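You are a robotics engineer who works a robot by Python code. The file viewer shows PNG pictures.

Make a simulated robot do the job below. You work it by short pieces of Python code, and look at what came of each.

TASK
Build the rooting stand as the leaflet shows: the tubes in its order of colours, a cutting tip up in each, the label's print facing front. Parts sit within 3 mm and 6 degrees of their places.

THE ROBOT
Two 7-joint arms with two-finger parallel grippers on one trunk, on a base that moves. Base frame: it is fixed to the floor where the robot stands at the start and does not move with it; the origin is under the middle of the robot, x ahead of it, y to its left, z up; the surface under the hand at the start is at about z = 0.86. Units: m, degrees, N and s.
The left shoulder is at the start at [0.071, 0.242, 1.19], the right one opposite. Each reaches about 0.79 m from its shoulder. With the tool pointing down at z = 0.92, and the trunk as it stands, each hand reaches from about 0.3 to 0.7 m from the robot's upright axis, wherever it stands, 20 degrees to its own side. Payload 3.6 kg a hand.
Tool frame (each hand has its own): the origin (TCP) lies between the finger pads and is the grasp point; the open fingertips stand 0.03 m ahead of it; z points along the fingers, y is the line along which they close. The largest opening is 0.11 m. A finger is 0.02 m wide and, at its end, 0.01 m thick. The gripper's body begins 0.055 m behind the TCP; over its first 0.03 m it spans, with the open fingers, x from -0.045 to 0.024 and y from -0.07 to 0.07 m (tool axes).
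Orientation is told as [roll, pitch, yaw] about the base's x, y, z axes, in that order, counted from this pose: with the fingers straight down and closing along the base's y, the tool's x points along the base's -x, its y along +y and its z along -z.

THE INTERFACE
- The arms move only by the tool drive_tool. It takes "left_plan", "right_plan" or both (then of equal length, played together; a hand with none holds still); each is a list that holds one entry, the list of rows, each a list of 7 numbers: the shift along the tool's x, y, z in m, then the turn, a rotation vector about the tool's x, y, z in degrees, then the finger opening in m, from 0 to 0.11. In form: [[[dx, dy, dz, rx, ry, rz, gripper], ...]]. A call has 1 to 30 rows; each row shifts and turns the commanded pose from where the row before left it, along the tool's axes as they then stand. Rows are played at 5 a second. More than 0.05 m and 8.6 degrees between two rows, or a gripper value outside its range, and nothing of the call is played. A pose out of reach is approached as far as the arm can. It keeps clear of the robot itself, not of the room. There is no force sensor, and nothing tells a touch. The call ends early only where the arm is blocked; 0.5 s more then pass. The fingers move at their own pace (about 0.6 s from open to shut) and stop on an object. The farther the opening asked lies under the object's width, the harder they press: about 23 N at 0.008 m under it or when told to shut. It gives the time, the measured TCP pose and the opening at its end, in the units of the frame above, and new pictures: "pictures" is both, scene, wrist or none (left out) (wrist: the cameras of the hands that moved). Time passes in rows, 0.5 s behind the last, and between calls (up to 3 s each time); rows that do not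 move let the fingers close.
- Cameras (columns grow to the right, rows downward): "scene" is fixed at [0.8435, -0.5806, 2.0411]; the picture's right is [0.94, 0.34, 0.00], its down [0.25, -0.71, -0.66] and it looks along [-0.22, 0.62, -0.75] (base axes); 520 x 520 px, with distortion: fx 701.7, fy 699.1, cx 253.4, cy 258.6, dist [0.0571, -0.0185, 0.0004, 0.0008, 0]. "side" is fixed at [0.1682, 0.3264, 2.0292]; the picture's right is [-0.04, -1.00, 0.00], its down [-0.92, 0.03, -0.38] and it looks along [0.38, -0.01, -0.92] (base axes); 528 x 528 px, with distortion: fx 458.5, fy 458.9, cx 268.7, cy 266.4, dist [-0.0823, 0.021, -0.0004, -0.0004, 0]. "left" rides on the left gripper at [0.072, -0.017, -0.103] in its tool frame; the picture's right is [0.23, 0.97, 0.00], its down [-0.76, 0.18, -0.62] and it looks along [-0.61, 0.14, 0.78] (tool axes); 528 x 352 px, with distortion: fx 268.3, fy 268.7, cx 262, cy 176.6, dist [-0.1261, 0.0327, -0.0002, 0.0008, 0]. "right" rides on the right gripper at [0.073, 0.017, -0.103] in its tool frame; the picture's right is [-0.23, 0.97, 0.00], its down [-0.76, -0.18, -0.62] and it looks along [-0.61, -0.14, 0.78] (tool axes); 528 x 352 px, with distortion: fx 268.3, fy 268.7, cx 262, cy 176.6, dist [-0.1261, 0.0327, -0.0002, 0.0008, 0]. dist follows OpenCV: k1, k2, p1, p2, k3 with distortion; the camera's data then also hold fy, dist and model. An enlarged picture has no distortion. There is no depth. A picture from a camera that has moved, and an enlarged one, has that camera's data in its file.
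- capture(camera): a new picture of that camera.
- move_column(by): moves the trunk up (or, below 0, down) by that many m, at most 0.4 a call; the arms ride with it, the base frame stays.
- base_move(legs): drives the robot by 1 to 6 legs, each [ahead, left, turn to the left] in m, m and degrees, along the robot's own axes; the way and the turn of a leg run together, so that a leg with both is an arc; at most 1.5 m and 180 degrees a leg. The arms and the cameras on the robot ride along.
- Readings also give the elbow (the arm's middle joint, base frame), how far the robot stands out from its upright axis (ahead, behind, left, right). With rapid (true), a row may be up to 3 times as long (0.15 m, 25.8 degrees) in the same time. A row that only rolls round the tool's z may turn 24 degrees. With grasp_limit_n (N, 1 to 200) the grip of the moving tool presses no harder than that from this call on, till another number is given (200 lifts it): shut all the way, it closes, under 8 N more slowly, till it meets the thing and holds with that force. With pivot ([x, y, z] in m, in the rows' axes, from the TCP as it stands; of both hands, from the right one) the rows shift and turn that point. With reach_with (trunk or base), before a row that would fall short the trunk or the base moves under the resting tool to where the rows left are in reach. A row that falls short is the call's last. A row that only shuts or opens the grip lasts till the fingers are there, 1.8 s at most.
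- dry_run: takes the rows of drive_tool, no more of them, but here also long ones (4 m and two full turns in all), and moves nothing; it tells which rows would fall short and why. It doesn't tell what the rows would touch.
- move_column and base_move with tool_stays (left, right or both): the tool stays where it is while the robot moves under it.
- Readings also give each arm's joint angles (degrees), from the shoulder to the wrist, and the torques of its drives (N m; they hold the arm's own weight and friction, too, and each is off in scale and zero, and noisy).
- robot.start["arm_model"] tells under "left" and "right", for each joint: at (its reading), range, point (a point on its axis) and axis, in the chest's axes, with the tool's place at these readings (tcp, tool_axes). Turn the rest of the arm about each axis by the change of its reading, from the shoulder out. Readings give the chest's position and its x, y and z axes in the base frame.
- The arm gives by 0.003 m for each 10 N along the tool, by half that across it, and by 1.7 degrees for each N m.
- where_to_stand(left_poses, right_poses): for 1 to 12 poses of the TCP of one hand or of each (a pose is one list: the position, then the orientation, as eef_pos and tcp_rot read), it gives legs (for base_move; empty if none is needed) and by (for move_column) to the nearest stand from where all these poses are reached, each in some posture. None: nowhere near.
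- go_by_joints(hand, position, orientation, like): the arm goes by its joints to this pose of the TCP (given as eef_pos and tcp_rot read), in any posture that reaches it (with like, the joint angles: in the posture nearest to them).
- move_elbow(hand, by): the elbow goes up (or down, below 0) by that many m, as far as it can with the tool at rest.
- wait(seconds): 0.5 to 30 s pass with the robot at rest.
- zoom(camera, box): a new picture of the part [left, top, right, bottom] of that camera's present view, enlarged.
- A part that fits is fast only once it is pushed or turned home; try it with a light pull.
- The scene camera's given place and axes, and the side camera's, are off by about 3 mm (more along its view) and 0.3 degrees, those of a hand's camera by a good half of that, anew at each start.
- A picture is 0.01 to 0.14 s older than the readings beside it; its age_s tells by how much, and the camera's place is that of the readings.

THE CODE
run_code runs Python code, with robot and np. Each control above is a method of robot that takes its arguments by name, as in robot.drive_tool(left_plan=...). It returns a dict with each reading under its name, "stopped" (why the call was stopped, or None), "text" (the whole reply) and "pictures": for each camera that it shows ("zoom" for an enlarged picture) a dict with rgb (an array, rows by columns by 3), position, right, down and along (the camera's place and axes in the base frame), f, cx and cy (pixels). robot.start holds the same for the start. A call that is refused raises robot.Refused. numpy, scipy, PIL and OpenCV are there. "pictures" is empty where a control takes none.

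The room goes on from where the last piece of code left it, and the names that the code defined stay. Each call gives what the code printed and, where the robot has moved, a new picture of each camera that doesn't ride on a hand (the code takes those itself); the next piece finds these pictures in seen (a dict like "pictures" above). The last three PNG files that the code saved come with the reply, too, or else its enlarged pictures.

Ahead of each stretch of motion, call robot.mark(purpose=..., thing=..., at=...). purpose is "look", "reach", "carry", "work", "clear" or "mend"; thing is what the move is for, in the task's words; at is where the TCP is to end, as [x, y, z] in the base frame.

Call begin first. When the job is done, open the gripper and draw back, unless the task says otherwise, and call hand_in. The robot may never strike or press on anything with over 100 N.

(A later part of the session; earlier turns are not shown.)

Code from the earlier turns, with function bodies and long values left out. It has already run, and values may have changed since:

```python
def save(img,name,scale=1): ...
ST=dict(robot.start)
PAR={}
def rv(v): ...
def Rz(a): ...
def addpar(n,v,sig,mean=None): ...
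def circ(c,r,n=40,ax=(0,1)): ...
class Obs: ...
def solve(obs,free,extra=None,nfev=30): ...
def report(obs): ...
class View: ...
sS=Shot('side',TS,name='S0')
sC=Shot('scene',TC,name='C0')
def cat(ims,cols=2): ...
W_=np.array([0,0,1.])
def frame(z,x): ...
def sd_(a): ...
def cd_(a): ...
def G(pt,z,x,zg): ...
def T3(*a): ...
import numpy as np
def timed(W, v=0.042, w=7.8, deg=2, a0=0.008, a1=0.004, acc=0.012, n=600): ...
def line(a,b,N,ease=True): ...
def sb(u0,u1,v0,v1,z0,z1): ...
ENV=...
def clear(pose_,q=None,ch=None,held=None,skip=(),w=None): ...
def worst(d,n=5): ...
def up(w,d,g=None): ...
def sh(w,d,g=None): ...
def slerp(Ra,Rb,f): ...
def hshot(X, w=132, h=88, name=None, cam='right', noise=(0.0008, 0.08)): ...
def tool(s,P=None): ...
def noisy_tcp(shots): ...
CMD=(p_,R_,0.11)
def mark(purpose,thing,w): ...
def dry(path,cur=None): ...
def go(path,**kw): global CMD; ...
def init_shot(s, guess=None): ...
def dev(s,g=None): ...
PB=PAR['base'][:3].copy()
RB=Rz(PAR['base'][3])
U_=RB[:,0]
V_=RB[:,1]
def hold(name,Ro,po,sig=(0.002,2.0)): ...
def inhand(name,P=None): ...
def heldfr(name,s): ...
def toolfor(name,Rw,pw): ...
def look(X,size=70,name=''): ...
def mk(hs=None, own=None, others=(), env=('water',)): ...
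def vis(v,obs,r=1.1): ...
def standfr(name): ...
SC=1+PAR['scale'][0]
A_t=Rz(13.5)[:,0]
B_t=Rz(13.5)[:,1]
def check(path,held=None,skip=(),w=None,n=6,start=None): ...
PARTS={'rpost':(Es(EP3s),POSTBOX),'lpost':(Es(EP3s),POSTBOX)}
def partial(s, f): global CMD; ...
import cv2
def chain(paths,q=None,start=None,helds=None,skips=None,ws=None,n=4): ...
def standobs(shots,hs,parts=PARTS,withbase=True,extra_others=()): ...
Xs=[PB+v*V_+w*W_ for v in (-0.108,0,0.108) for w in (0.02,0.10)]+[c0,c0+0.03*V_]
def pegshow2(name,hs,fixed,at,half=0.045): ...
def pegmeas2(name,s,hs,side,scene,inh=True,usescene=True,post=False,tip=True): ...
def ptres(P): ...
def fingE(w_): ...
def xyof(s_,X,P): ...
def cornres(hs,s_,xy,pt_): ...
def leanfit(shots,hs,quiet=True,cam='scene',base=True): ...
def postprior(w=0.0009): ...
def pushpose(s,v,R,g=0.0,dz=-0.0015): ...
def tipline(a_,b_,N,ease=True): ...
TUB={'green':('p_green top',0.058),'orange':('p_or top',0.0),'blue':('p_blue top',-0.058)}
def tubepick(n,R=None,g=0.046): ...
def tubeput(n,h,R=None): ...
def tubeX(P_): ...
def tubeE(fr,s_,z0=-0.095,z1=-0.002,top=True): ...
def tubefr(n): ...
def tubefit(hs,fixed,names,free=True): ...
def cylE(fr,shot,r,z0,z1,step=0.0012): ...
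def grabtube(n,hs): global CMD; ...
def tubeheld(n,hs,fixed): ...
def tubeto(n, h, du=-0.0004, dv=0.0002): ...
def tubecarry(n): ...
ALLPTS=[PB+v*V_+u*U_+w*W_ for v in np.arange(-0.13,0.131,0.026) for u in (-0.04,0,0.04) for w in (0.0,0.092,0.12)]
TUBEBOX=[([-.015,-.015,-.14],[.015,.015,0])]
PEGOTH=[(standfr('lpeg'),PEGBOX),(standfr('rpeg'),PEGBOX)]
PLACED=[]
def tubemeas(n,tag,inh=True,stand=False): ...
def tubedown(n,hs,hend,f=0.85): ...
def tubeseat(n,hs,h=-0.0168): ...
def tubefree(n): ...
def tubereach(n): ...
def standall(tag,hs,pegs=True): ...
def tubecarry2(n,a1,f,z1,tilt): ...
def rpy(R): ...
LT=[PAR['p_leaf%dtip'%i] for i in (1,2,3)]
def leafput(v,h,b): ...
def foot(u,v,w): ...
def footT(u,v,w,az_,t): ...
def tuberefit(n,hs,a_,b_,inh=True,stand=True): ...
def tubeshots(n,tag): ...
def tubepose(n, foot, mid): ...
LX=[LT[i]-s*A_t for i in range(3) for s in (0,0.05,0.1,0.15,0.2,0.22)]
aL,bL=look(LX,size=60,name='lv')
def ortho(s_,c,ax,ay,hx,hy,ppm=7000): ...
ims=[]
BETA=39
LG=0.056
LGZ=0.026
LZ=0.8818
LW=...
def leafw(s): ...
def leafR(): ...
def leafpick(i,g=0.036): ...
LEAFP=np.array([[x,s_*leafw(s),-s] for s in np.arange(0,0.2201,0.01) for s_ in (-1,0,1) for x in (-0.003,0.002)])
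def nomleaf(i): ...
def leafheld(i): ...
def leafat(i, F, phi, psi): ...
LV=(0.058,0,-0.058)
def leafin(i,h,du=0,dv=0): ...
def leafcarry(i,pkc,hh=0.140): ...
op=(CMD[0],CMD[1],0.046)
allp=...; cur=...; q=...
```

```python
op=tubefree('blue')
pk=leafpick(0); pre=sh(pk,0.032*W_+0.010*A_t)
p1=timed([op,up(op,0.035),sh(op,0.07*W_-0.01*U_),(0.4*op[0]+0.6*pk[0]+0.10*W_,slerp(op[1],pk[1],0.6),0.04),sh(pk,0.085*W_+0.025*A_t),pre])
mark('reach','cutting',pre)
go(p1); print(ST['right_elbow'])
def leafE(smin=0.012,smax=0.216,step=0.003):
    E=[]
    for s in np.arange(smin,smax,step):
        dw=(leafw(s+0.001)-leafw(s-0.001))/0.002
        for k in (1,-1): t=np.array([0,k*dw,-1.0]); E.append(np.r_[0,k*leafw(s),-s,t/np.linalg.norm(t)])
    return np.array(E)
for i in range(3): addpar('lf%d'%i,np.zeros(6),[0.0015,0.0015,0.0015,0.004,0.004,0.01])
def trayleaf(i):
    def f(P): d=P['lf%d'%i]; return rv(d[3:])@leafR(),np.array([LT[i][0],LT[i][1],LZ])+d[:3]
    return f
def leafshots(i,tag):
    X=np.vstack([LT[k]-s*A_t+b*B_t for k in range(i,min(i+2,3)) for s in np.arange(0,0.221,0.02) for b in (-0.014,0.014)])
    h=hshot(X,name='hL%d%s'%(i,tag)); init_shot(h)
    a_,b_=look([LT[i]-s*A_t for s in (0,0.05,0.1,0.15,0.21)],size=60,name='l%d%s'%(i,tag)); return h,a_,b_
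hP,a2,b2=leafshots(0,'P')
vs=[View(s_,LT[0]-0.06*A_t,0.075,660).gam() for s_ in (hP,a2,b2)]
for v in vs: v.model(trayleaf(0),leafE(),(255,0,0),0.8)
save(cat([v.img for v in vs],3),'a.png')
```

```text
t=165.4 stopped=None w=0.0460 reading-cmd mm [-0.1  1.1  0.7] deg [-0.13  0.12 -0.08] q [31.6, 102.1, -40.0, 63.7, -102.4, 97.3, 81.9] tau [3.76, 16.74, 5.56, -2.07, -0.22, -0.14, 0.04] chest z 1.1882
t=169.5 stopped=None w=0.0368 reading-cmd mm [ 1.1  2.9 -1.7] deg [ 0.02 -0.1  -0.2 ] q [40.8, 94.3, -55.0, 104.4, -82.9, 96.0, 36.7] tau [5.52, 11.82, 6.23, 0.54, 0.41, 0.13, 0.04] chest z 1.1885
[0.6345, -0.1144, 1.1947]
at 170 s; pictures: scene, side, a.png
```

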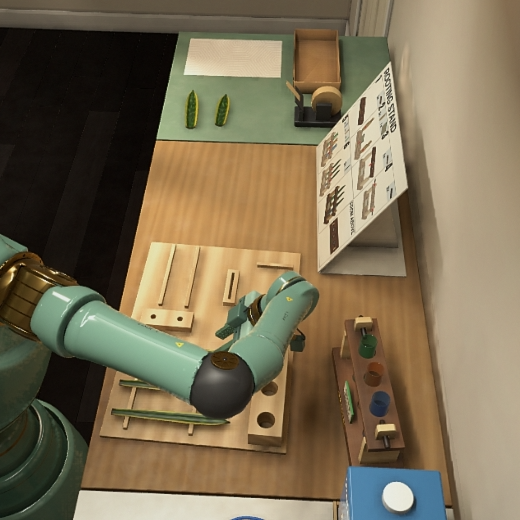

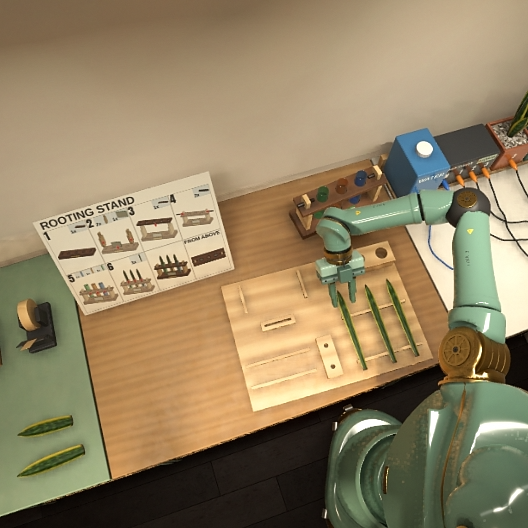

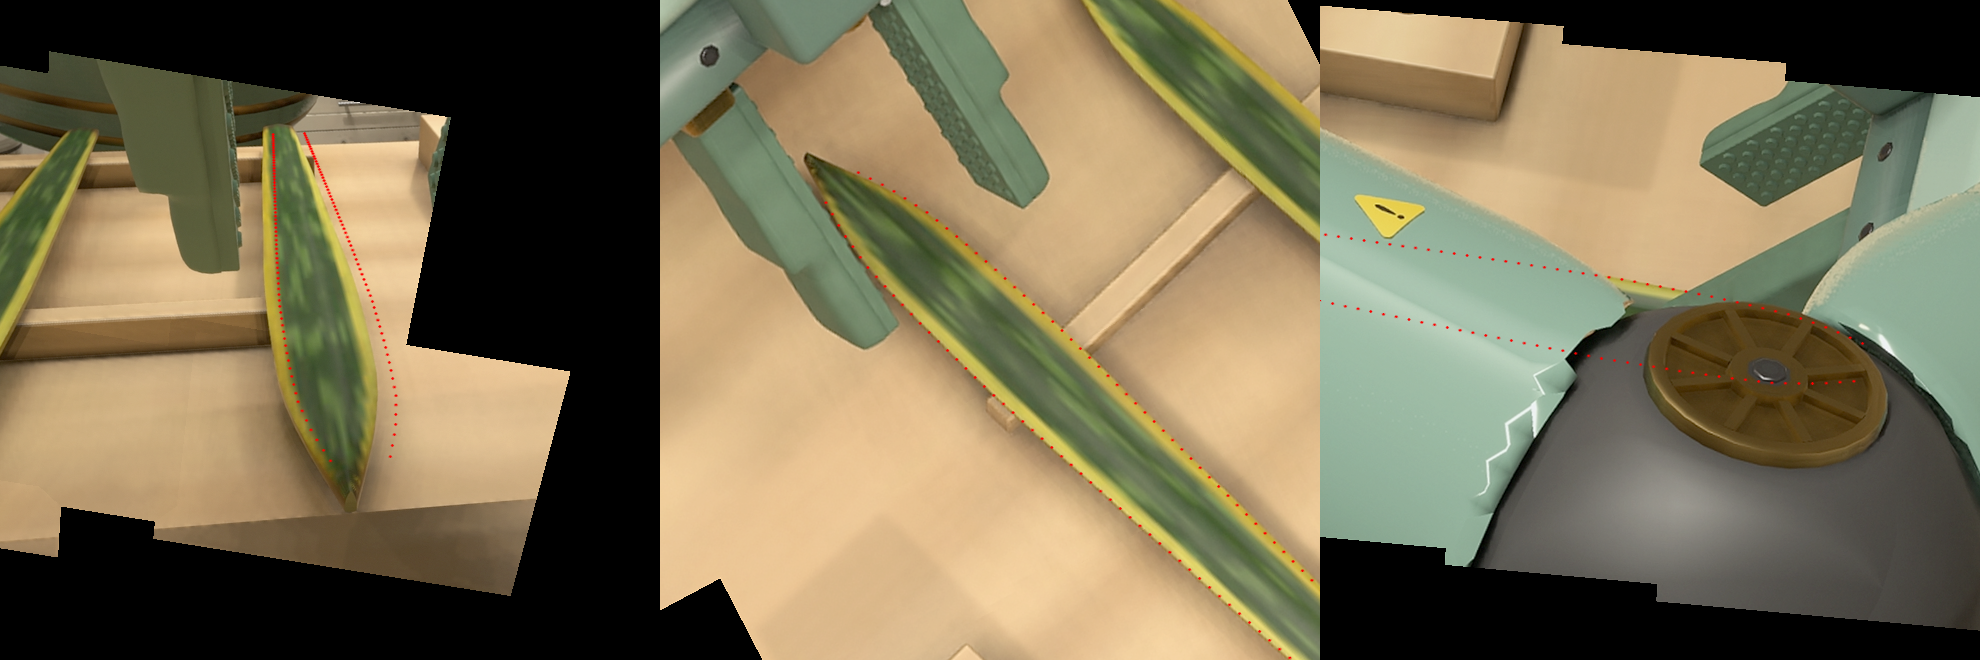

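```python
obL=[]
for i in range(3):
    ob=[Obs(s_,trayleaf(i),leafE(0.02),name='leaf%d'%i,sig=0.0002) for s_ in (aL,sS,sC)]
    for r_ in (0.0015,0.001,0.0008):
        for o in ob: o.search(r_,thr=2.0)
        solve(ob,['lf%d'%i])
    report(ob); d=PAR['lf%d'%i]; print(i,(np.array([d[:3]@A_t,d[:3]@B_t,d[2]])*1e3).round(2),np.degrees(d[3:]).round(2))
def tippts(hs,lst):
    w_=hs.st['right_width']/2+0.0005; out=[]; R,p=tool(hs)
    for v,uv in lst:
        C=np.array([[x,s*w_,0.0303] for x in (-0.0095,0.0095) for s in (1,-1)]); k=np.argmin(np.linalg.norm(v.uv(C@R.T+p)-uv,axis=1)); out.append((v.shot,v.xy(uv),C[k])); print(C[k],v.uv(C@R.T+p)[k].round(),uv)
    def f(P):
        R,p=tool(hs,P); r=[]
        for s_,xy,c in out: X=p+R@c; r.append((xyof(s_,X,P)-np.ravel(xy))*np.linalg.norm(X-s_.Rp(P)[1])/0.0003)
        return np.concatenate(r+[noisy_tcp([hs])(P)])
    return f
def leafhand(i,hs,extra=None,rngs=(0.005,0.003,0.0015,0.001)):
    PAR[hs.key]=np.zeros(6)
    ob=[Obs(hs,trayleaf(k),leafE(0.02),name='leaf%d'%k,sig=0.0003,mask=mk(hs)) for k in range(i,min(i+2,3))]
    for r_ in rngs:
        for o in ob: o.search(r_,thr=3.0)
        solve(ob,[hs.key],extra or noisy_tcp([hs]))
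    report(ob); print(dev(hs)); return ob
ob=leafhand(0,hP,rngs=(0.003,0.002,0.001))
ex=tippts(hP,[(vs[1],(364,207)),(vs[1],(239,328)),(vs[2],(380,166)),(vs[2],(444,205))])
ob=leafhand(0,hP,ex,rngs=(0.003,0.002,0.001)); print(ex(PAR).round(1))
v=vis(View(hP,LT[0]-0.06*A_t,0.075,900).gam(),ob,0.8); save(v.img,'a.png')
```

```text
Slv       leaf0      n=132 med|e|=0.10 in=0.99
S0        leaf0      n=132 med|e|=0.12 in=0.96
C0        leaf0      n=132 med|e|=0.16 in=0.90
0 [-2.48 -0.01  0.8 ] [ 0.14 -0.36  0.05]
Slv       leaf1      n=132 med|e|=0.13 in=0.95
S0        leaf1      n=132 med|e|=0.12 in=0.96
C0        leaf1      n=132 med|e|=0.13 in=0.92
1 [-2.46 -0.05  0.82] [ 0.06 -0.35  0.03]
Slv       leaf2      n=132 med|e|=0.10 in=0.98
S0        leaf2      n=132 med|e|=0.13 in=0.97
C0        leaf2      n=132 med|e|=0.15 in=0.93
2 [-3.12  0.43  0.81] [ 0.05 -0.34  0.02]
hL0P      leaf0      n=106 med|e|=0.15 in=0.93
hL0P      leaf1      n=129 med|e|=0.14 in=0.86
true-cmd mm [ 0.91  3.37 -0.98] deg [-0.06 -0.13 -0.19]
[-0.0095  0.0189  0.0303] [363. 213.] (364, 207)
[-0.0095 -0.0189  0.0303] [241. 326.] (239, 328)
[-0.0095 -0.0189  0.0303] [375. 167.] (380, 166)
[ 0.0095 -0.0189  0.0303] [439. 208.] (444, 205)
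hL0P      leaf0      n=108 med|e|=0.15 in=0.93
hL0P      leaf1      n=128 med|e|=0.12 in=0.88
true-cmd mm [ 1.5   3.54 -0.85] deg [-0.03 -0.15 -0.17]
[-3.7  1.2  1.4 -2.6 -1.6  0.8 -1.6  2.7  0.4  0.6  0.9 -0.5 -0.5  0.3]
at 170 s; pictures: a.png
```

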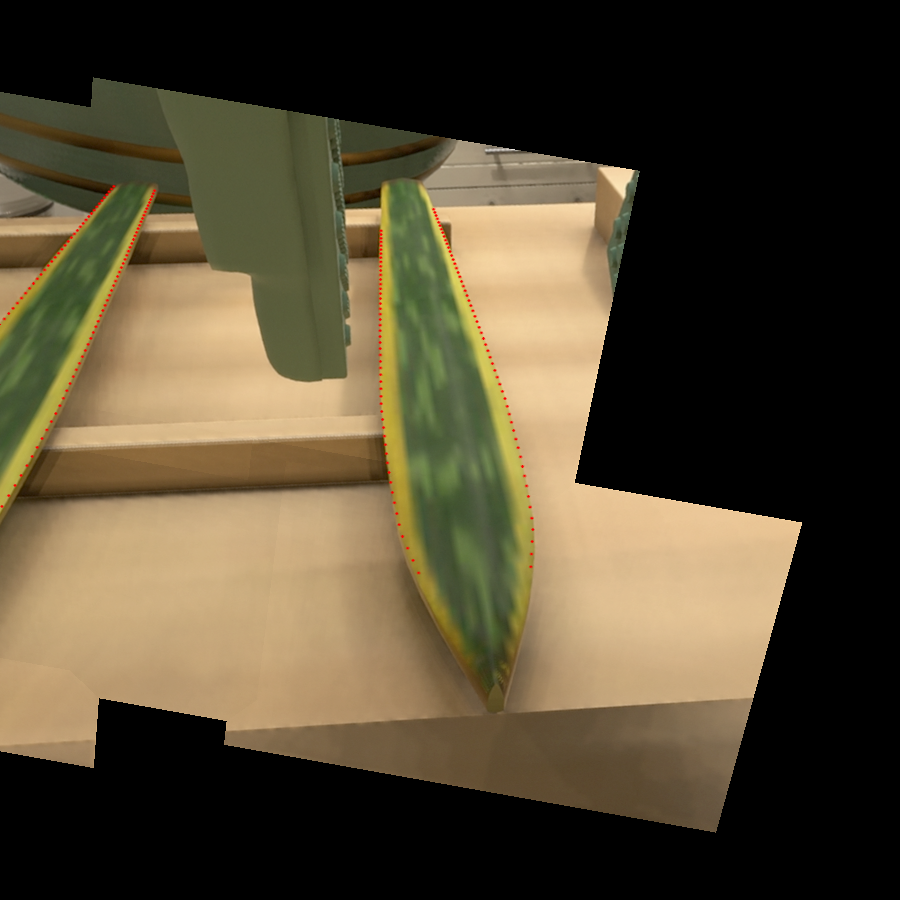

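```python
partial(hP,0.8)
pk=leafpick(0,0.033); p2=line(CMD,pk,5); check(p2,skip=('leaf1',))
mark('reach','cutting',pk)
go(p2)
hQ,a2,b2=leafshots(0,'Q')
ob=leafhand(0,hQ,rngs=(0.003,0.002,0.001)); Rt,pt=tool(hQ); print(worst(clear((pt,Rt,0.033),skip=('leaf1',)),3))
Gp=np.array([*(LT[0]-LG*A_t)[:2],LZ]); print('grip pt in tool',((Gp-pt)@Rt*1e3).round(2))
vs=[View(s_,Gp,0.05,660).gam() for s_ in (hQ,a2,b2)]
for v in vs: v.model(trayleaf(0),leafE(),(255,0,0),0.8); v.model(lambda P:(Rt,pt),fingE(ST['right_width']/2+0.0005),(255,255,0),0.8)
save(cat([v.img for v in vs],3),'a.png')
```

```text
rows 5 | clear: finger/tray 4@4, finger/lstickB 9@4, finger/table 10@4, cam/tubeblock 14@4, body/tubeblock 28@4, finger/leaf2 37@4
   joints: min margin 39 (J4, row 4), max err 0.0000, end [ 38  93 -58 105 -82  90  38] m=39
t=171.2 stopped=None w=0.0328 reading-cmd mm [0.3 0.9 0.2] deg [-0.02  0.1  -0.2 ] q [38.3, 92.8, -57.7, 105.0, -81.8, 89.7, 38.1] tau [5.44, 11.36, 5.92, 0.18, 0.34, 0.27, -0.03] chest z 1.1885
hL0Q      leaf0      n= 55 med|e|=0.11 in=0.93
hL0Q      leaf1      n=103 med|e|=0.10 in=0.94
true-cmd mm [-0.24 -0.77  0.17] deg [-0.06 -0.03 -0.17]
finger/tray 4.5, finger/lstickB 8.8, finger/table 10.5
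grip pt in tool [ 0.42 -0.67 25.87]
at 171 s; pictures: scene, side, a.png
```

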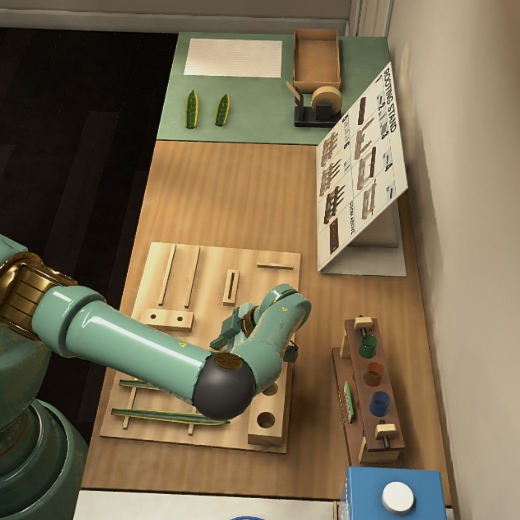

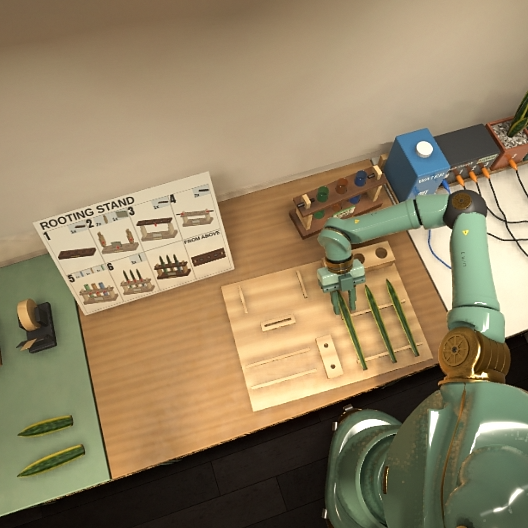

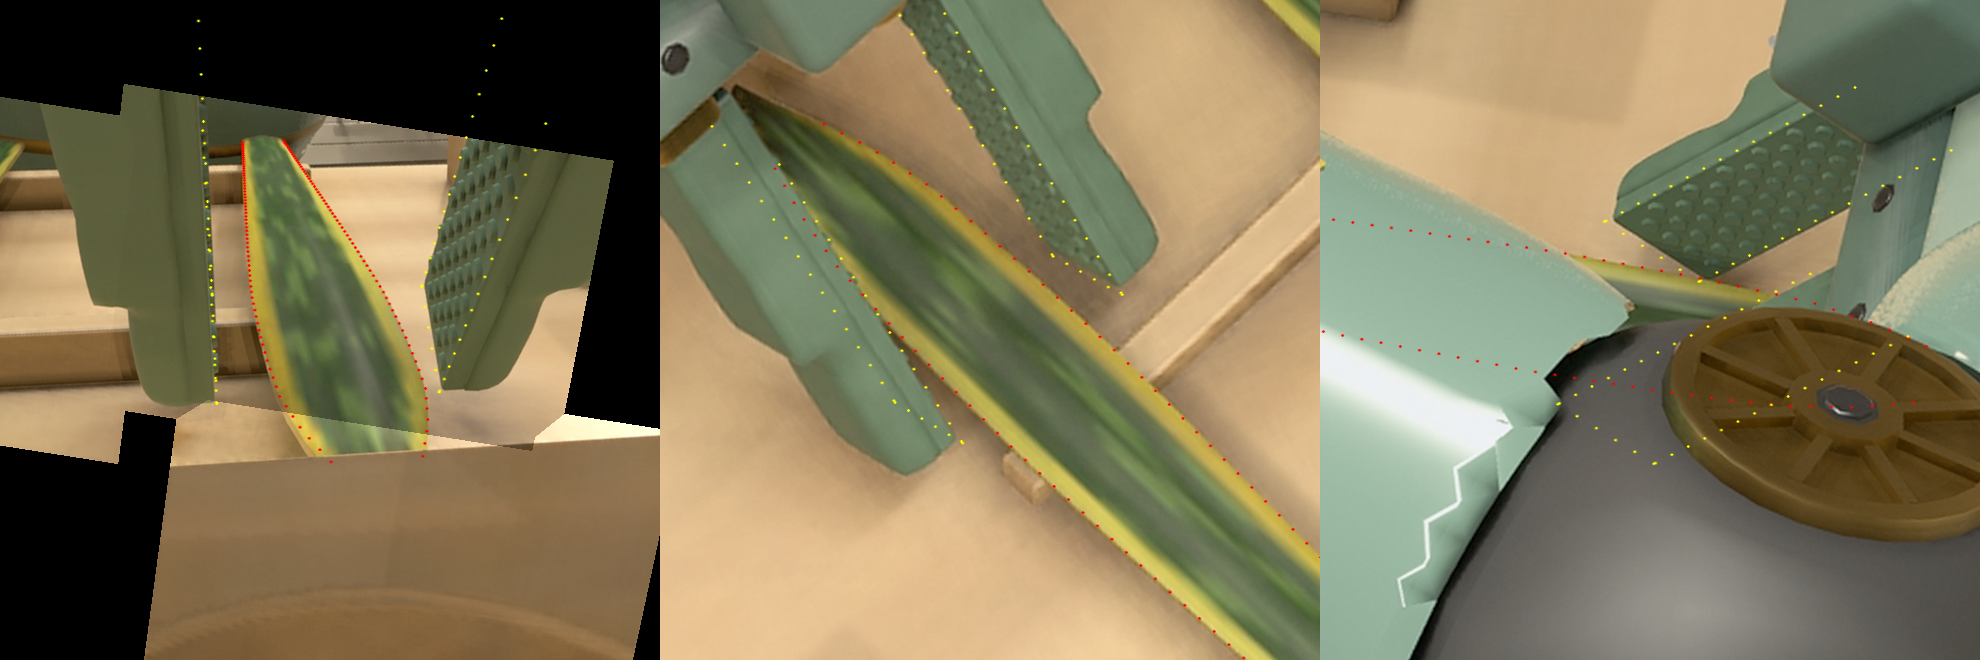

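```python
CMD=(pt-0.0012*Rt[:,2],Rt,CMD[2])
T=np.array([LT[0][0],LT[0][1],LZ]); po=Rt.T@(T-CMD[0]); po[1]=0; hold('hl0',Rt.T@leafR(),po,sig=(0.002,3))
pkc=(CMD[0],CMD[1],0.0)
mark('reach','cutting',pkc)
go([pkc],grasp_limit_n=10)
pc=leafcarry(0,pkc); print([ (x[0]-pkc[0]).round(3) for x in pc[:5]])
mark('carry','cutting',pc[-1])
l1=up(pkc,0.022)
go(line(pkc,l1,3))
def leafheldshots(i,tag,withstand=False):
    X=leafheld(i)@CMD[1].T+CMD[0]
    h=hshot(np.vstack([X[::3],ALLPTS]) if withstand else np.vstack([X[::3]]+[LT[k]-s*A_t+b*B_t for k in range(i+1,min(i+2,3)) for s in np.arange(0,0.221,0.02) for b in (-0.014,0.014)]),name='hL%d%s'%(i,tag)); init_shot(h)
    a_,b_=look(list(X[::24])+[X[-1]]+(Xs if withstand else []),size=60,name='l%d%s'%(i,tag)); return h,a_,b_
hR,a2,b2=leafheldshots(0,'R'); fr=heldfr('hl0',hR); R,p=fr(PAR)
vs=[View(s_,p-0.1*R[:,2],0.12,660).gam() for s_ in (hR,a2,b2)]
for v in vs: v.model(fr,leafE(),(255,0,0),0.7)
save(cat([v.img for v in vs],3),'a.png')
```

```text
t=172.5 stopped=None w=0.0205 reading-cmd mm [-0.9 -0.2 -1. ] deg [-0.11  0.09 -0.  ] q [38.3, 92.8, -57.7, 105.1, -81.9, 89.7, 38.3] tau [5.25, 12.21, 5.56, 0.32, 0.39, 0.19, 0.02] chest z 1.1885
[array([0.   , 0.   , 0.008]), array([0.003, 0.001, 0.022]), array([0.009, 0.003, 0.043]), array([0.02 , 0.006, 0.068]), array([0.034, 0.009, 0.097])]
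t=173.6 stopped=None w=0.0205 reading-cmd mm [-2.   1.  -0.8] deg [-0.11  0.09 -0.  ] q [39.4, 94.9, -56.0, 106.9, -81.4, 92.2, 38.6] tau [5.45, 11.7, 5.81, 0.46, 0.48, 0.3, -0.08] chest z 1.1885
at 174 s; pictures: scene, side, a.png
```

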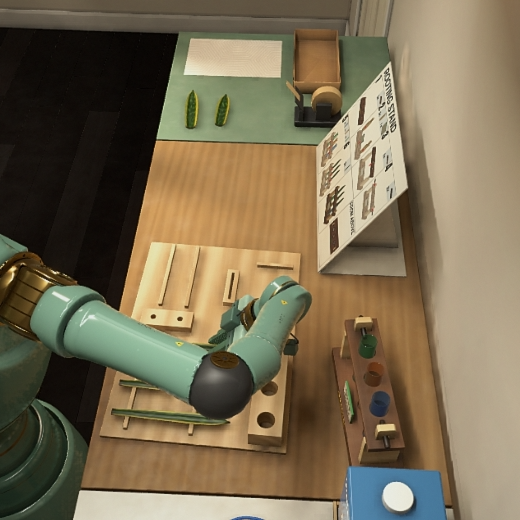

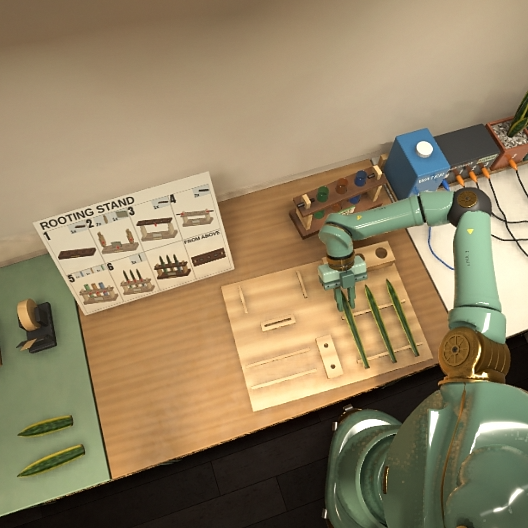

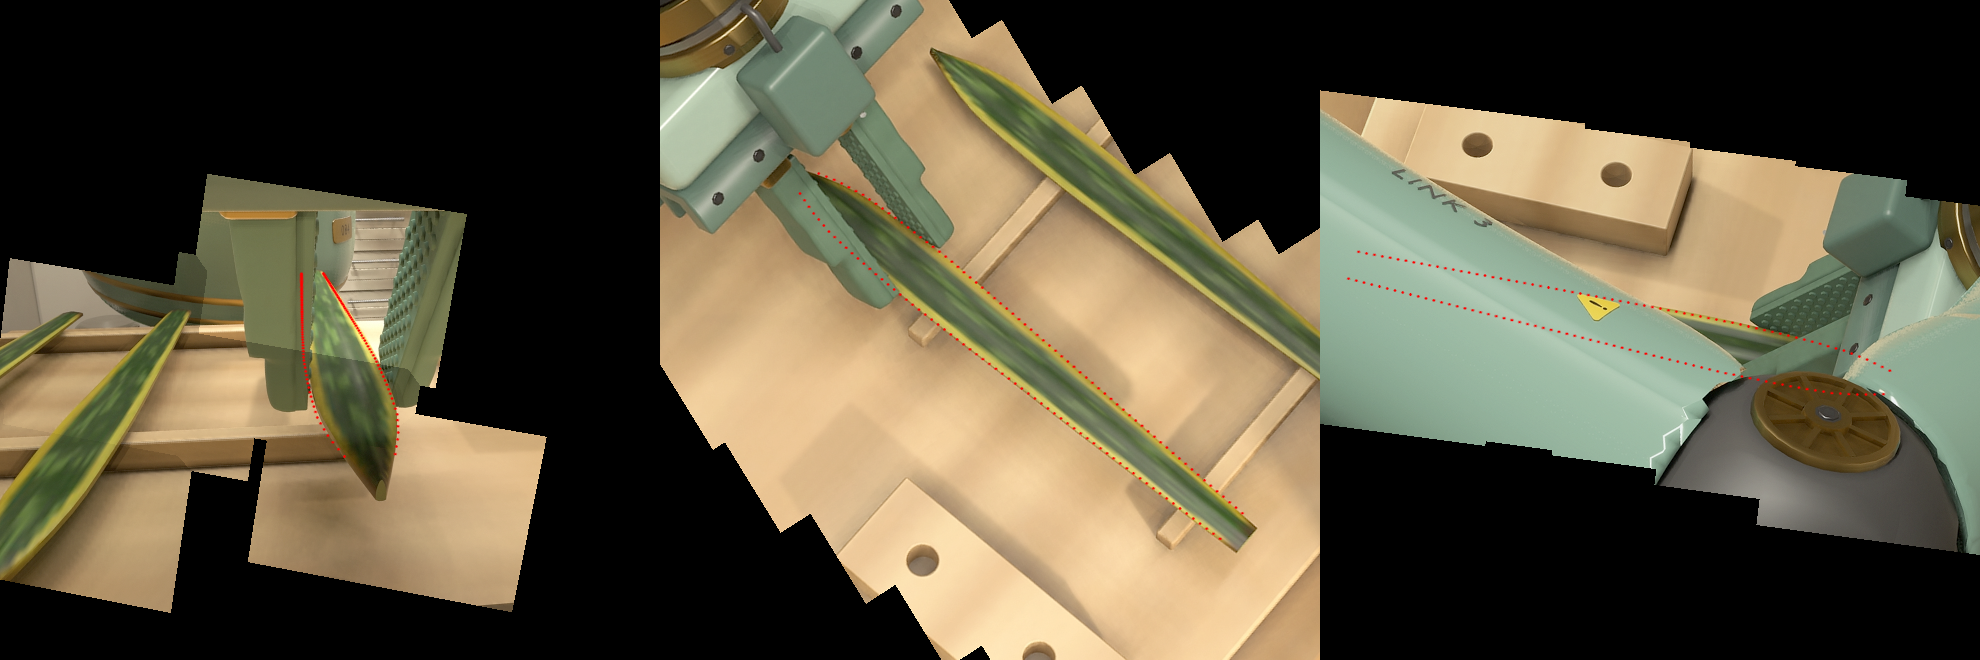

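```python
def leafcarry(i,st,hh=0.141):
    Ro,po=inhand('hl%d'%i); F0=st[0]+st[1]@(po-0.22*Ro[:,2]); F1=PB+LV[i]*V_+hh*W_; ps=PAR['base'][3]
    Fm=lambda f,z:np.r_[(F0+(F1-F0)*f)[:2],z]
    W=[st,leafat(i,Fm(0.10,0.938),16,15),leafat(i,Fm(0.42,0.978),48,18),leafat(i,Fm(0.78,1.035),76,21),leafat(i,Fm(0.97,1.048),89,ps),leafin(i,hh)]
    return timed(W,a0=0.008,w=7.0)
ENV.pop('leaf1',None)
p3=leafcarry(0,CMD); check(p3,held=leafheld(0),w=0.022)
mark('carry','cutting',p3[-1])
def leafmeas(i,tag,first=True,smin=0.02):
    nm='hl%d'%i; hs,a_,b_=leafheldshots(i,tag,True); fr=heldfr(nm,hs)
    LB=[([-0.004,-0.011,-0.22],[0.004,0.011,0])]; TB=[(standfr('s'+m),TUBEBOX) for m in PLACED]; oth=[(standfr(m),PARTS[m][1]) for m in PARTS]
    obS=[o for o in standobs([hs],hs,extra_others=[(fr,LB)]+PEGOTH+TB) if o.name!='slabel']
    obS+=[Obs(hs,standfr('s'+m),circ([0,0,0],0.015,48),name=m,sig=0.0002,mask=mk(hs,None,[(fr,LB)])) for m in PLACED]
    PAR[hs.key]=np.zeros(6)
    for r_ in (0.003,0.002,0.001,0.0007):
        for o in obS: o.search(r_,thr=1.8)
        solve(obS,[hs.key],noisy_tcp([hs]))
    print(dev(hs))
    for r_ in ((0.004,0.002,0.001,0.0008) if first else (0.002,0.001,0.0008)):
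        obG=[Obs(s_,fr,leafE(smin),name='leaf',sig=0.0004,mask=mk(hs,None,oth)) for s_ in (hs,a_,b_)]
        for o in obG: o.search(r_,thr=3.0)
        solve(obG+obS,[hs.key,nm],noisy_tcp([hs]))
    report(obS+obG); print(dev(hs),'| in hand',(PAR[nm][:3]*1e3).round(2),np.degrees(PAR[nm][3:]).round(2))
    R,p=fr(PAR); c=PB+LV[i]*SC*V_
    print('tip uvw',((p-c)@RB*1e3).round(2),'foot',((p-0.22*R[:,2]-c)@RB*1e3).round(2),'face yaw',np.degrees(R[:,0]@V_).round(1))
    save(cat([vis(View(s_,p-0.14*R[:,2],0.14,660).gam(),obS+obG,0.6).img for s_ in (hs,a_,b_)],3),'a.png'); return hs,a_,b_
if go(p3):
    print(ST['right_elbow']); hA,aA,bA=leafmeas(0,'A')
```

```text
rows 19 | clear: held/sgreen 16@18, held/lstickA 25@0, held/tubeblock 26@1, held/lstickB 26@0, finger/lstickB 31@0, finger/tray 31@0
   joints: min margin 27 (J5, row 18), max err 0.0000, end [  51  117  -34  111 -137   82   44] m=27
t=177.9 stopped=None w=0.0205 reading-cmd mm [ 0.   0.2 -2. ] deg [-0.22  0.24  0.35] q [54.8, 114.7, -35.1, 111.3, -139.4, 85.9, 40.8] tau [3.19, 10.01, 7.43, -1.74, -0.77, -0.6, -0.08] chest z 1.1886
[0.5975, -0.1923, 1.2794]
true-cmd mm [-0.39  0.34 -2.05] deg [-0.37  0.16  0.35]
hL0A      rpost      n=106 med|e|=0.19 in=0.80
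hL0A      lpost      n= 40 med|e|=0.17 in=0.97
hL0A      srail      n= 67 med|e|=0.15 in=0.97
hL0A      green      n= 10 med|e|=0.48 in=0.30
hL0A      orange     n= 25 med|e|=0.53 in=0.40
hL0A      blue       n= 48 med|e|=0.21 in=0.81
hL0A      leaf       n= 34 med|e|=0.10 in=1.00
Sl0A      leaf       n= 76 med|e|=0.09 in=0.84
Cl0A      leaf       n=102 med|e|=0.19 in=0.87
true-cmd mm [-0.18  0.2  -1.98] deg [-0.34  0.21  0.36] | in hand [-0.97  0.11 -0.32] [ 1.95  0.4  -1.26]
tip uvw [ -1.09   0.43 358.39] foot [ -0.8    0.55 138.39] face yaw -2.7
at 178 s; pictures: scene, side, a.png
```

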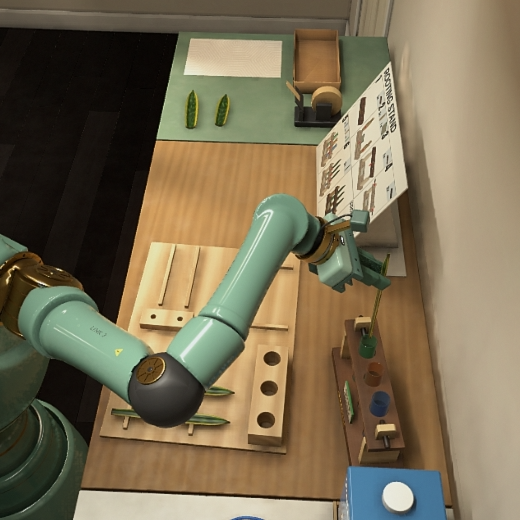

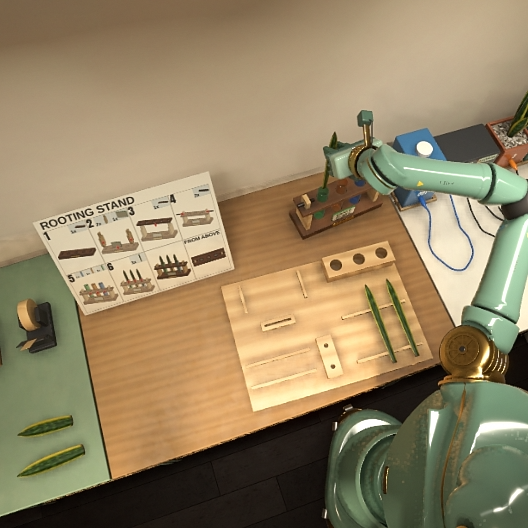

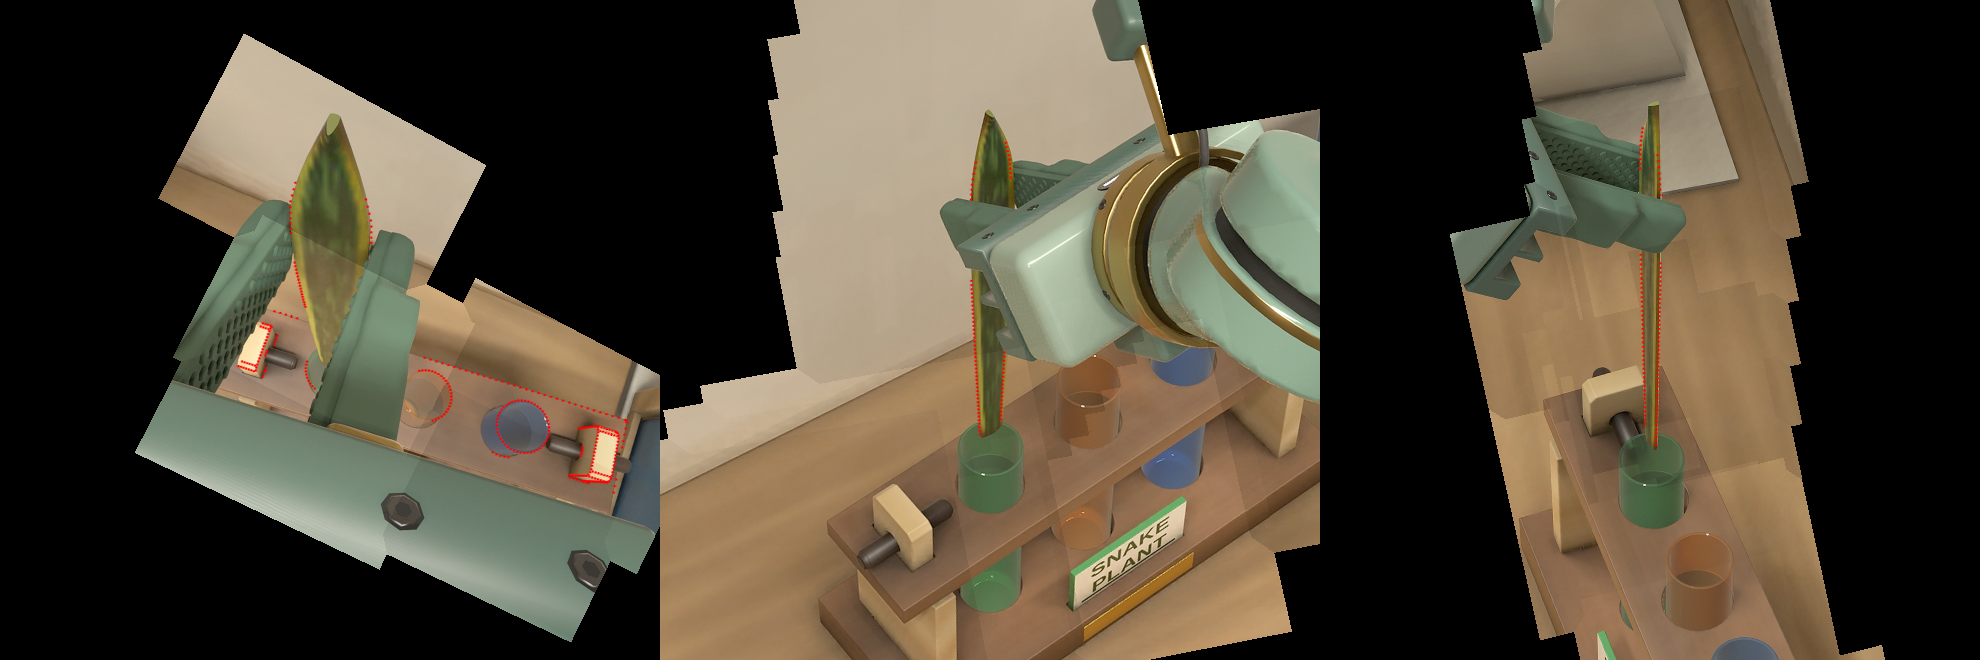

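```python
R,p=heldfr('hl0',hA)(PAR); at=p-0.14*R[:,2]
X,r=T3((View(aA,at,0.14,660),(328,435)),(View(bA,at,0.14,660),(333,447))); print('foot by eye',((X-PB-LV[0]*V_)@RB*1e3).round(1),r)
X,r=T3((View(aA,at,0.14,660),(329,112)),(View(bA,at,0.14,660),(333,104))); print('tip by eye',((X-PB-LV[0]*V_)@RB*1e3).round(1),r)
def leafdown(i,hs,h):
    partial(hs,0.8); Ro,po=inhand('hl%d'%i); t=PAR['s'+list(TUB)[i]]
    Rw=CMD[1]@Ro; c_=np.cross(Rw[:,2],W_); Rn=rv(c_)@Rw
    def at(hh): return toolfor('hl%d'%i,Rn,PB+(LV[i]*SC+t[1])*V_+t[0]*U_+(hh+0.22)*W_)+(0.0,)
    return [at(0.134),at(0.122)]+timed([at(0.122),at(0.06),at(h)],v=0.02,a0=0.014,a1=0.003,acc=0.005),at
p4,AT=leafdown(0,hA,-0.006); check(p4,w=0.022); print(dry(p4))
```

```text
foot by eye [  0.7  -0.1 133.5] [0.0004 0.0004]
tip by eye [  0.3  -0.5 360.4] [0.0004 0.0004]
rows 13 | clear: finger/sgreen 23@12, finger/sorange 32@12, finger/lpostt 36@12, finger/lpeg 46@12
   joints: min margin 12 (J5, row 12), max err 0.0000, end [  42  115  -53  118 -152   63   76] m=11
every row is in reach
at 178 s; pictures: scene, side
```

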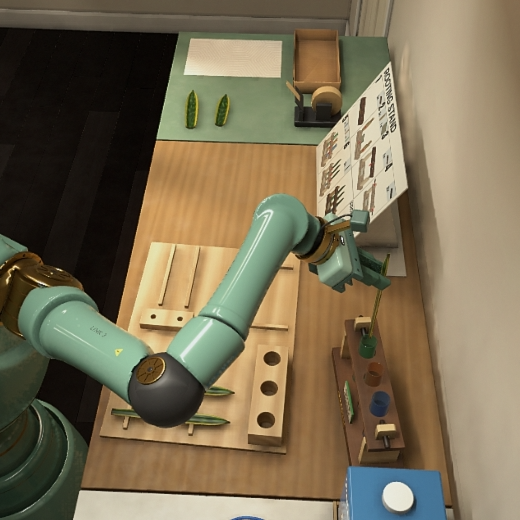

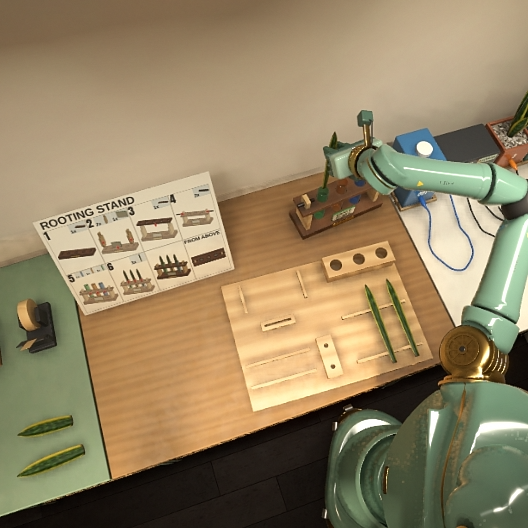

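```python
mark('carry','cutting',AT(-0.012))
if go(p4):
    print(ST['right_elbow']); hB,aB,bB=leafmeas(0,'B',first=False)
    R,p=heldfr('hl0',hB)(PAR); F=p-0.22*R[:,2]
    vs=[View(s_,F+0.012*W_,0.03,660).gam(0.6) for s_ in (aB,bB)]+[View(hB,PB+LV[0]*V_+0.124*W_,0.03,660).gam(0.6)]
    for v in vs[:2]: v.dots(v.uv(np.array([F+0.006*R[:,1],F-0.006*R[:,1]])),(255,0,0),1.5)
    save(cat([v.img for v in vs],3),'b.png')
```

```text
t=180.8 stopped=None w=0.0205 reading-cmd mm [-1.4 -0.4  0. ] deg [ 0.18 -0.03  0.06] q [57.5, 111.7, -62.1, 117.6, -154.9, 69.8, 66.8] tau [3.49, 9.09, 6.61, -1.25, -0.72, -0.49, -0.12] chest z 1.1886
[0.6049, -0.1852, 1.2546]
true-cmd mm [-0.46 -0.64  0.6 ] deg [ 0.07 -0.05  0.03]
hL0B      rpost      n=152 med|e|=0.12 in=0.89
hL0B      lpost      n= 19 med|e|=0.11 in=1.00
hL0B      srail      n=139 med|e|=0.14 in=0.87
hL0B      base       n=  2 med|e|=0.56 in=0.00
hL0B      green      n= 12 med|e|=0.20 in=0.92
hL0B      orange     n= 48 med|e|=0.45 in=0.46
hL0B      blue       n= 48 med|e|=0.35 in=0.58
hL0B      leaf       n= 35 med|e|=0.20 in=0.89
Sl0B      leaf       n= 39 med|e|=0.16 in=0.62
Cl0B      leaf       n= 46 med|e|=0.11 in=0.91
true-cmd mm [-0.34 -0.8   0.63] deg [ 0.12 -0.01  0.03] | in hand [-0.46 -0.2  -0.03] [0.43 0.11 0.15]
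tip uvw [ -0.67  -0.57 214.83] foot [-1.61  0.34 -5.16] face yaw -0.6
at 181 s; pictures: scene, side, a.png, b.png
```

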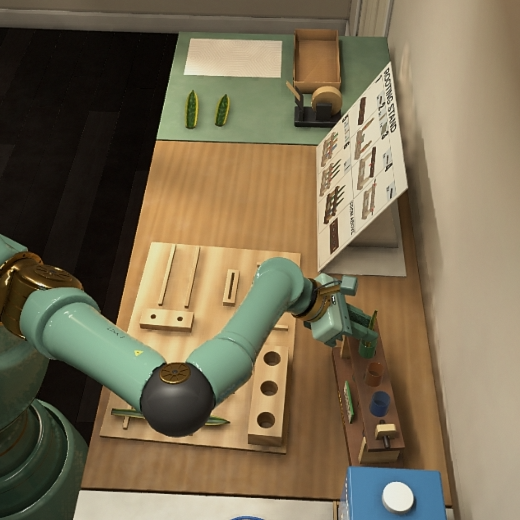

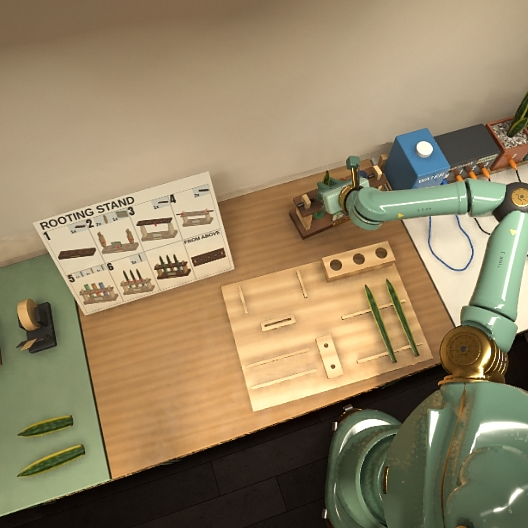

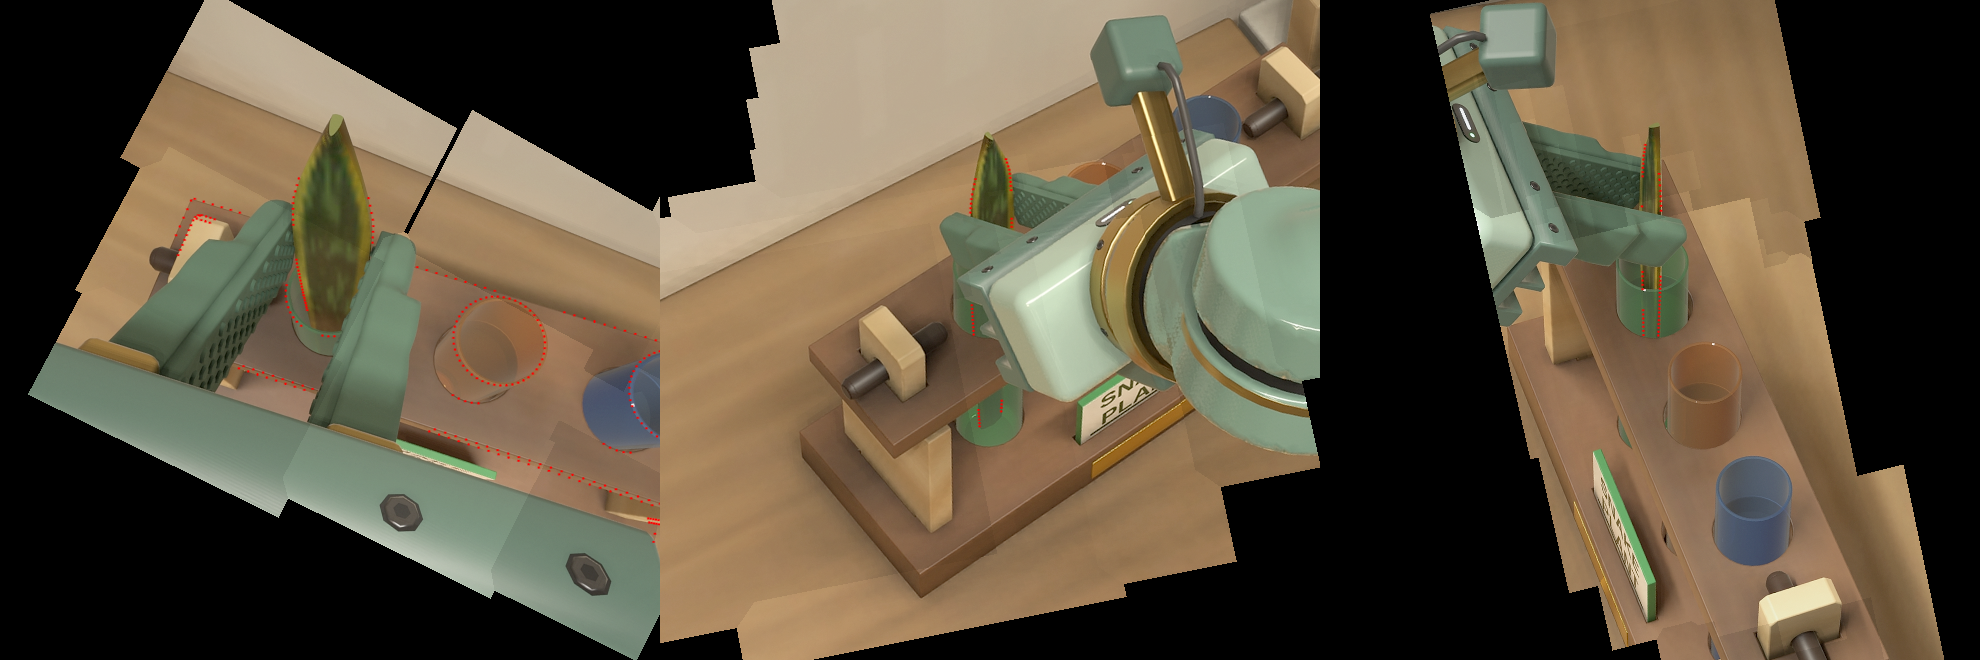

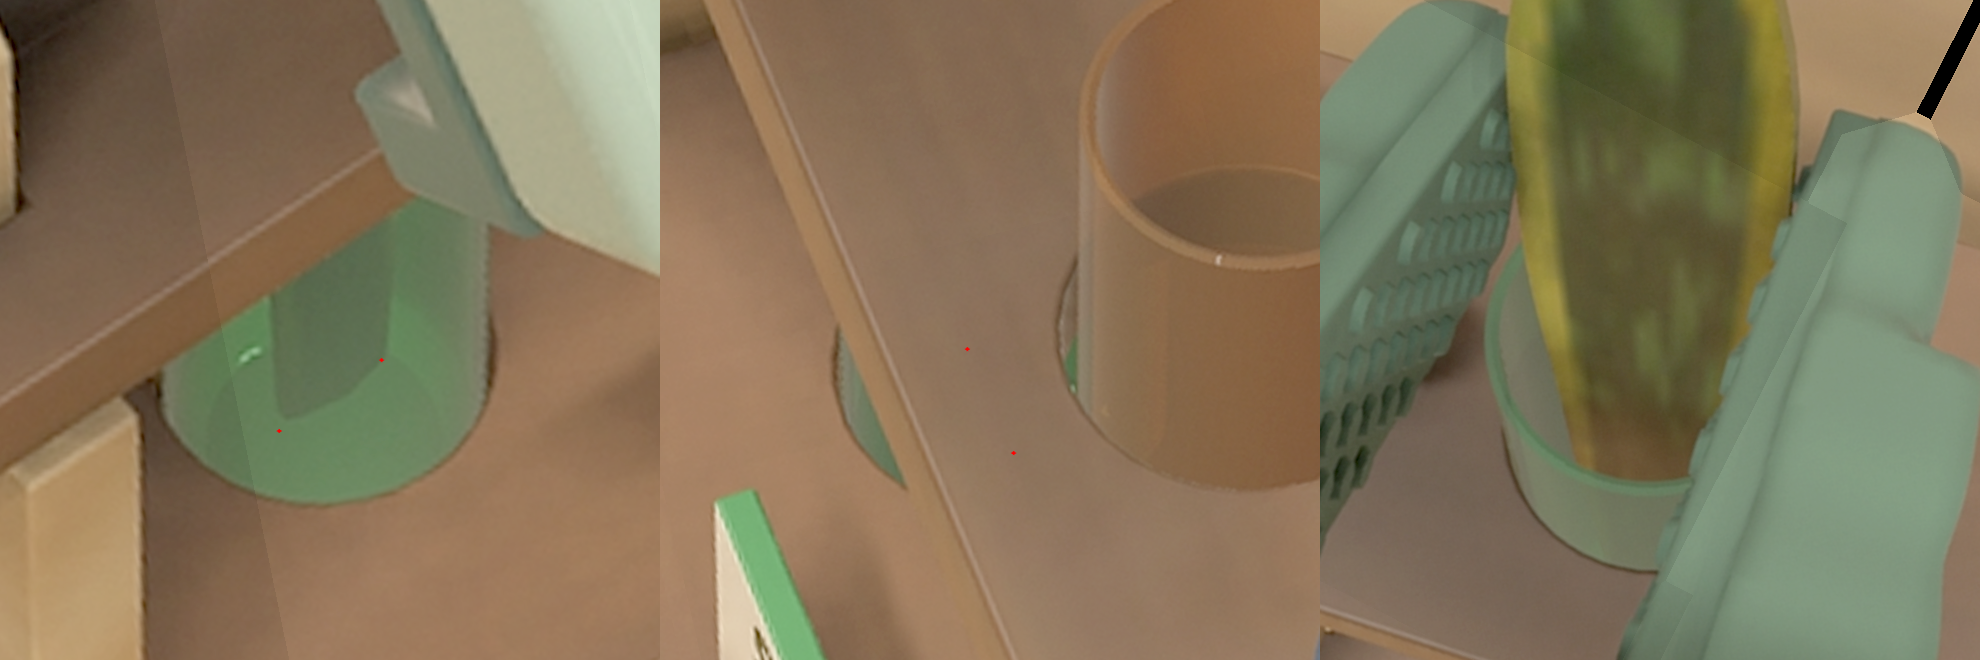

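```python
partial(hB,0.6)
z=sh(CMD,-0.0092*W_+0.0003*U_)
mark('carry','cutting',z)
go(line(CMD,z,3))
hC,aC,bC=leafmeas(0,'C',first=False)
def footview(i,shots):
    F=PB+LV[i]*SC*V_-0.013*W_; vs=[View(s_,F+0.015*W_,0.03,660).gam(0.6) for s_ in shots]
    for v in vs: v.dots(v.uv(np.array([F+0.006*V_,F-0.006*V_])),(255,0,0),1.5)
    save(cat([v.img for v in vs],2),'b.png')
footview(0,(aC,bC))
```

```text
t=181.9 stopped=None w=0.0205 reading-cmd mm [0.2 0.6 2.4] deg [ 0.17 -0.32  0.06] q [57.2, 111.0, -63.1, 117.2, -156.4, 69.3, 68.2] tau [1.6, 7.58, 5.62, -0.79, -0.01, -0.16, 0.0] chest z 1.1892
true-cmd mm [-0.81  1.58  4.24] deg [ 0.17 -0.43  0.07]
hL0C      rpost      n=138 med|e|=0.12 in=0.93
hL0C      lpost      n= 14 med|e|=0.17 in=0.79
hL0C      srail      n=121 med|e|=0.16 in=0.87
hL0C      base       n=  4 med|e|=0.11 in=1.00
hL0C      green      n= 14 med|e|=0.42 in=0.50
hL0C      orange     n= 48 med|e|=0.18 in=0.88
hL0C      blue       n= 48 med|e|=0.32 in=0.73
hL0C      leaf       n= 34 med|e|=0.13 in=1.00
Sl0C      leaf       n= 40 med|e|=0.25 in=0.68
Cl0C      leaf       n= 44 med|e|=0.15 in=0.84
true-cmd mm [-0.67  1.53  4.01] deg [ 0.16 -0.42  0.05] | in hand [-1.96  0.08  1.59] [ 2.76 -0.15 -2.23]
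tip uvw [  0.12   1.81 207.34] foot [ -0.13   0.98 -12.66] face yaw -3.9
at 182 s; pictures: scene, side, a.png, b.png
```

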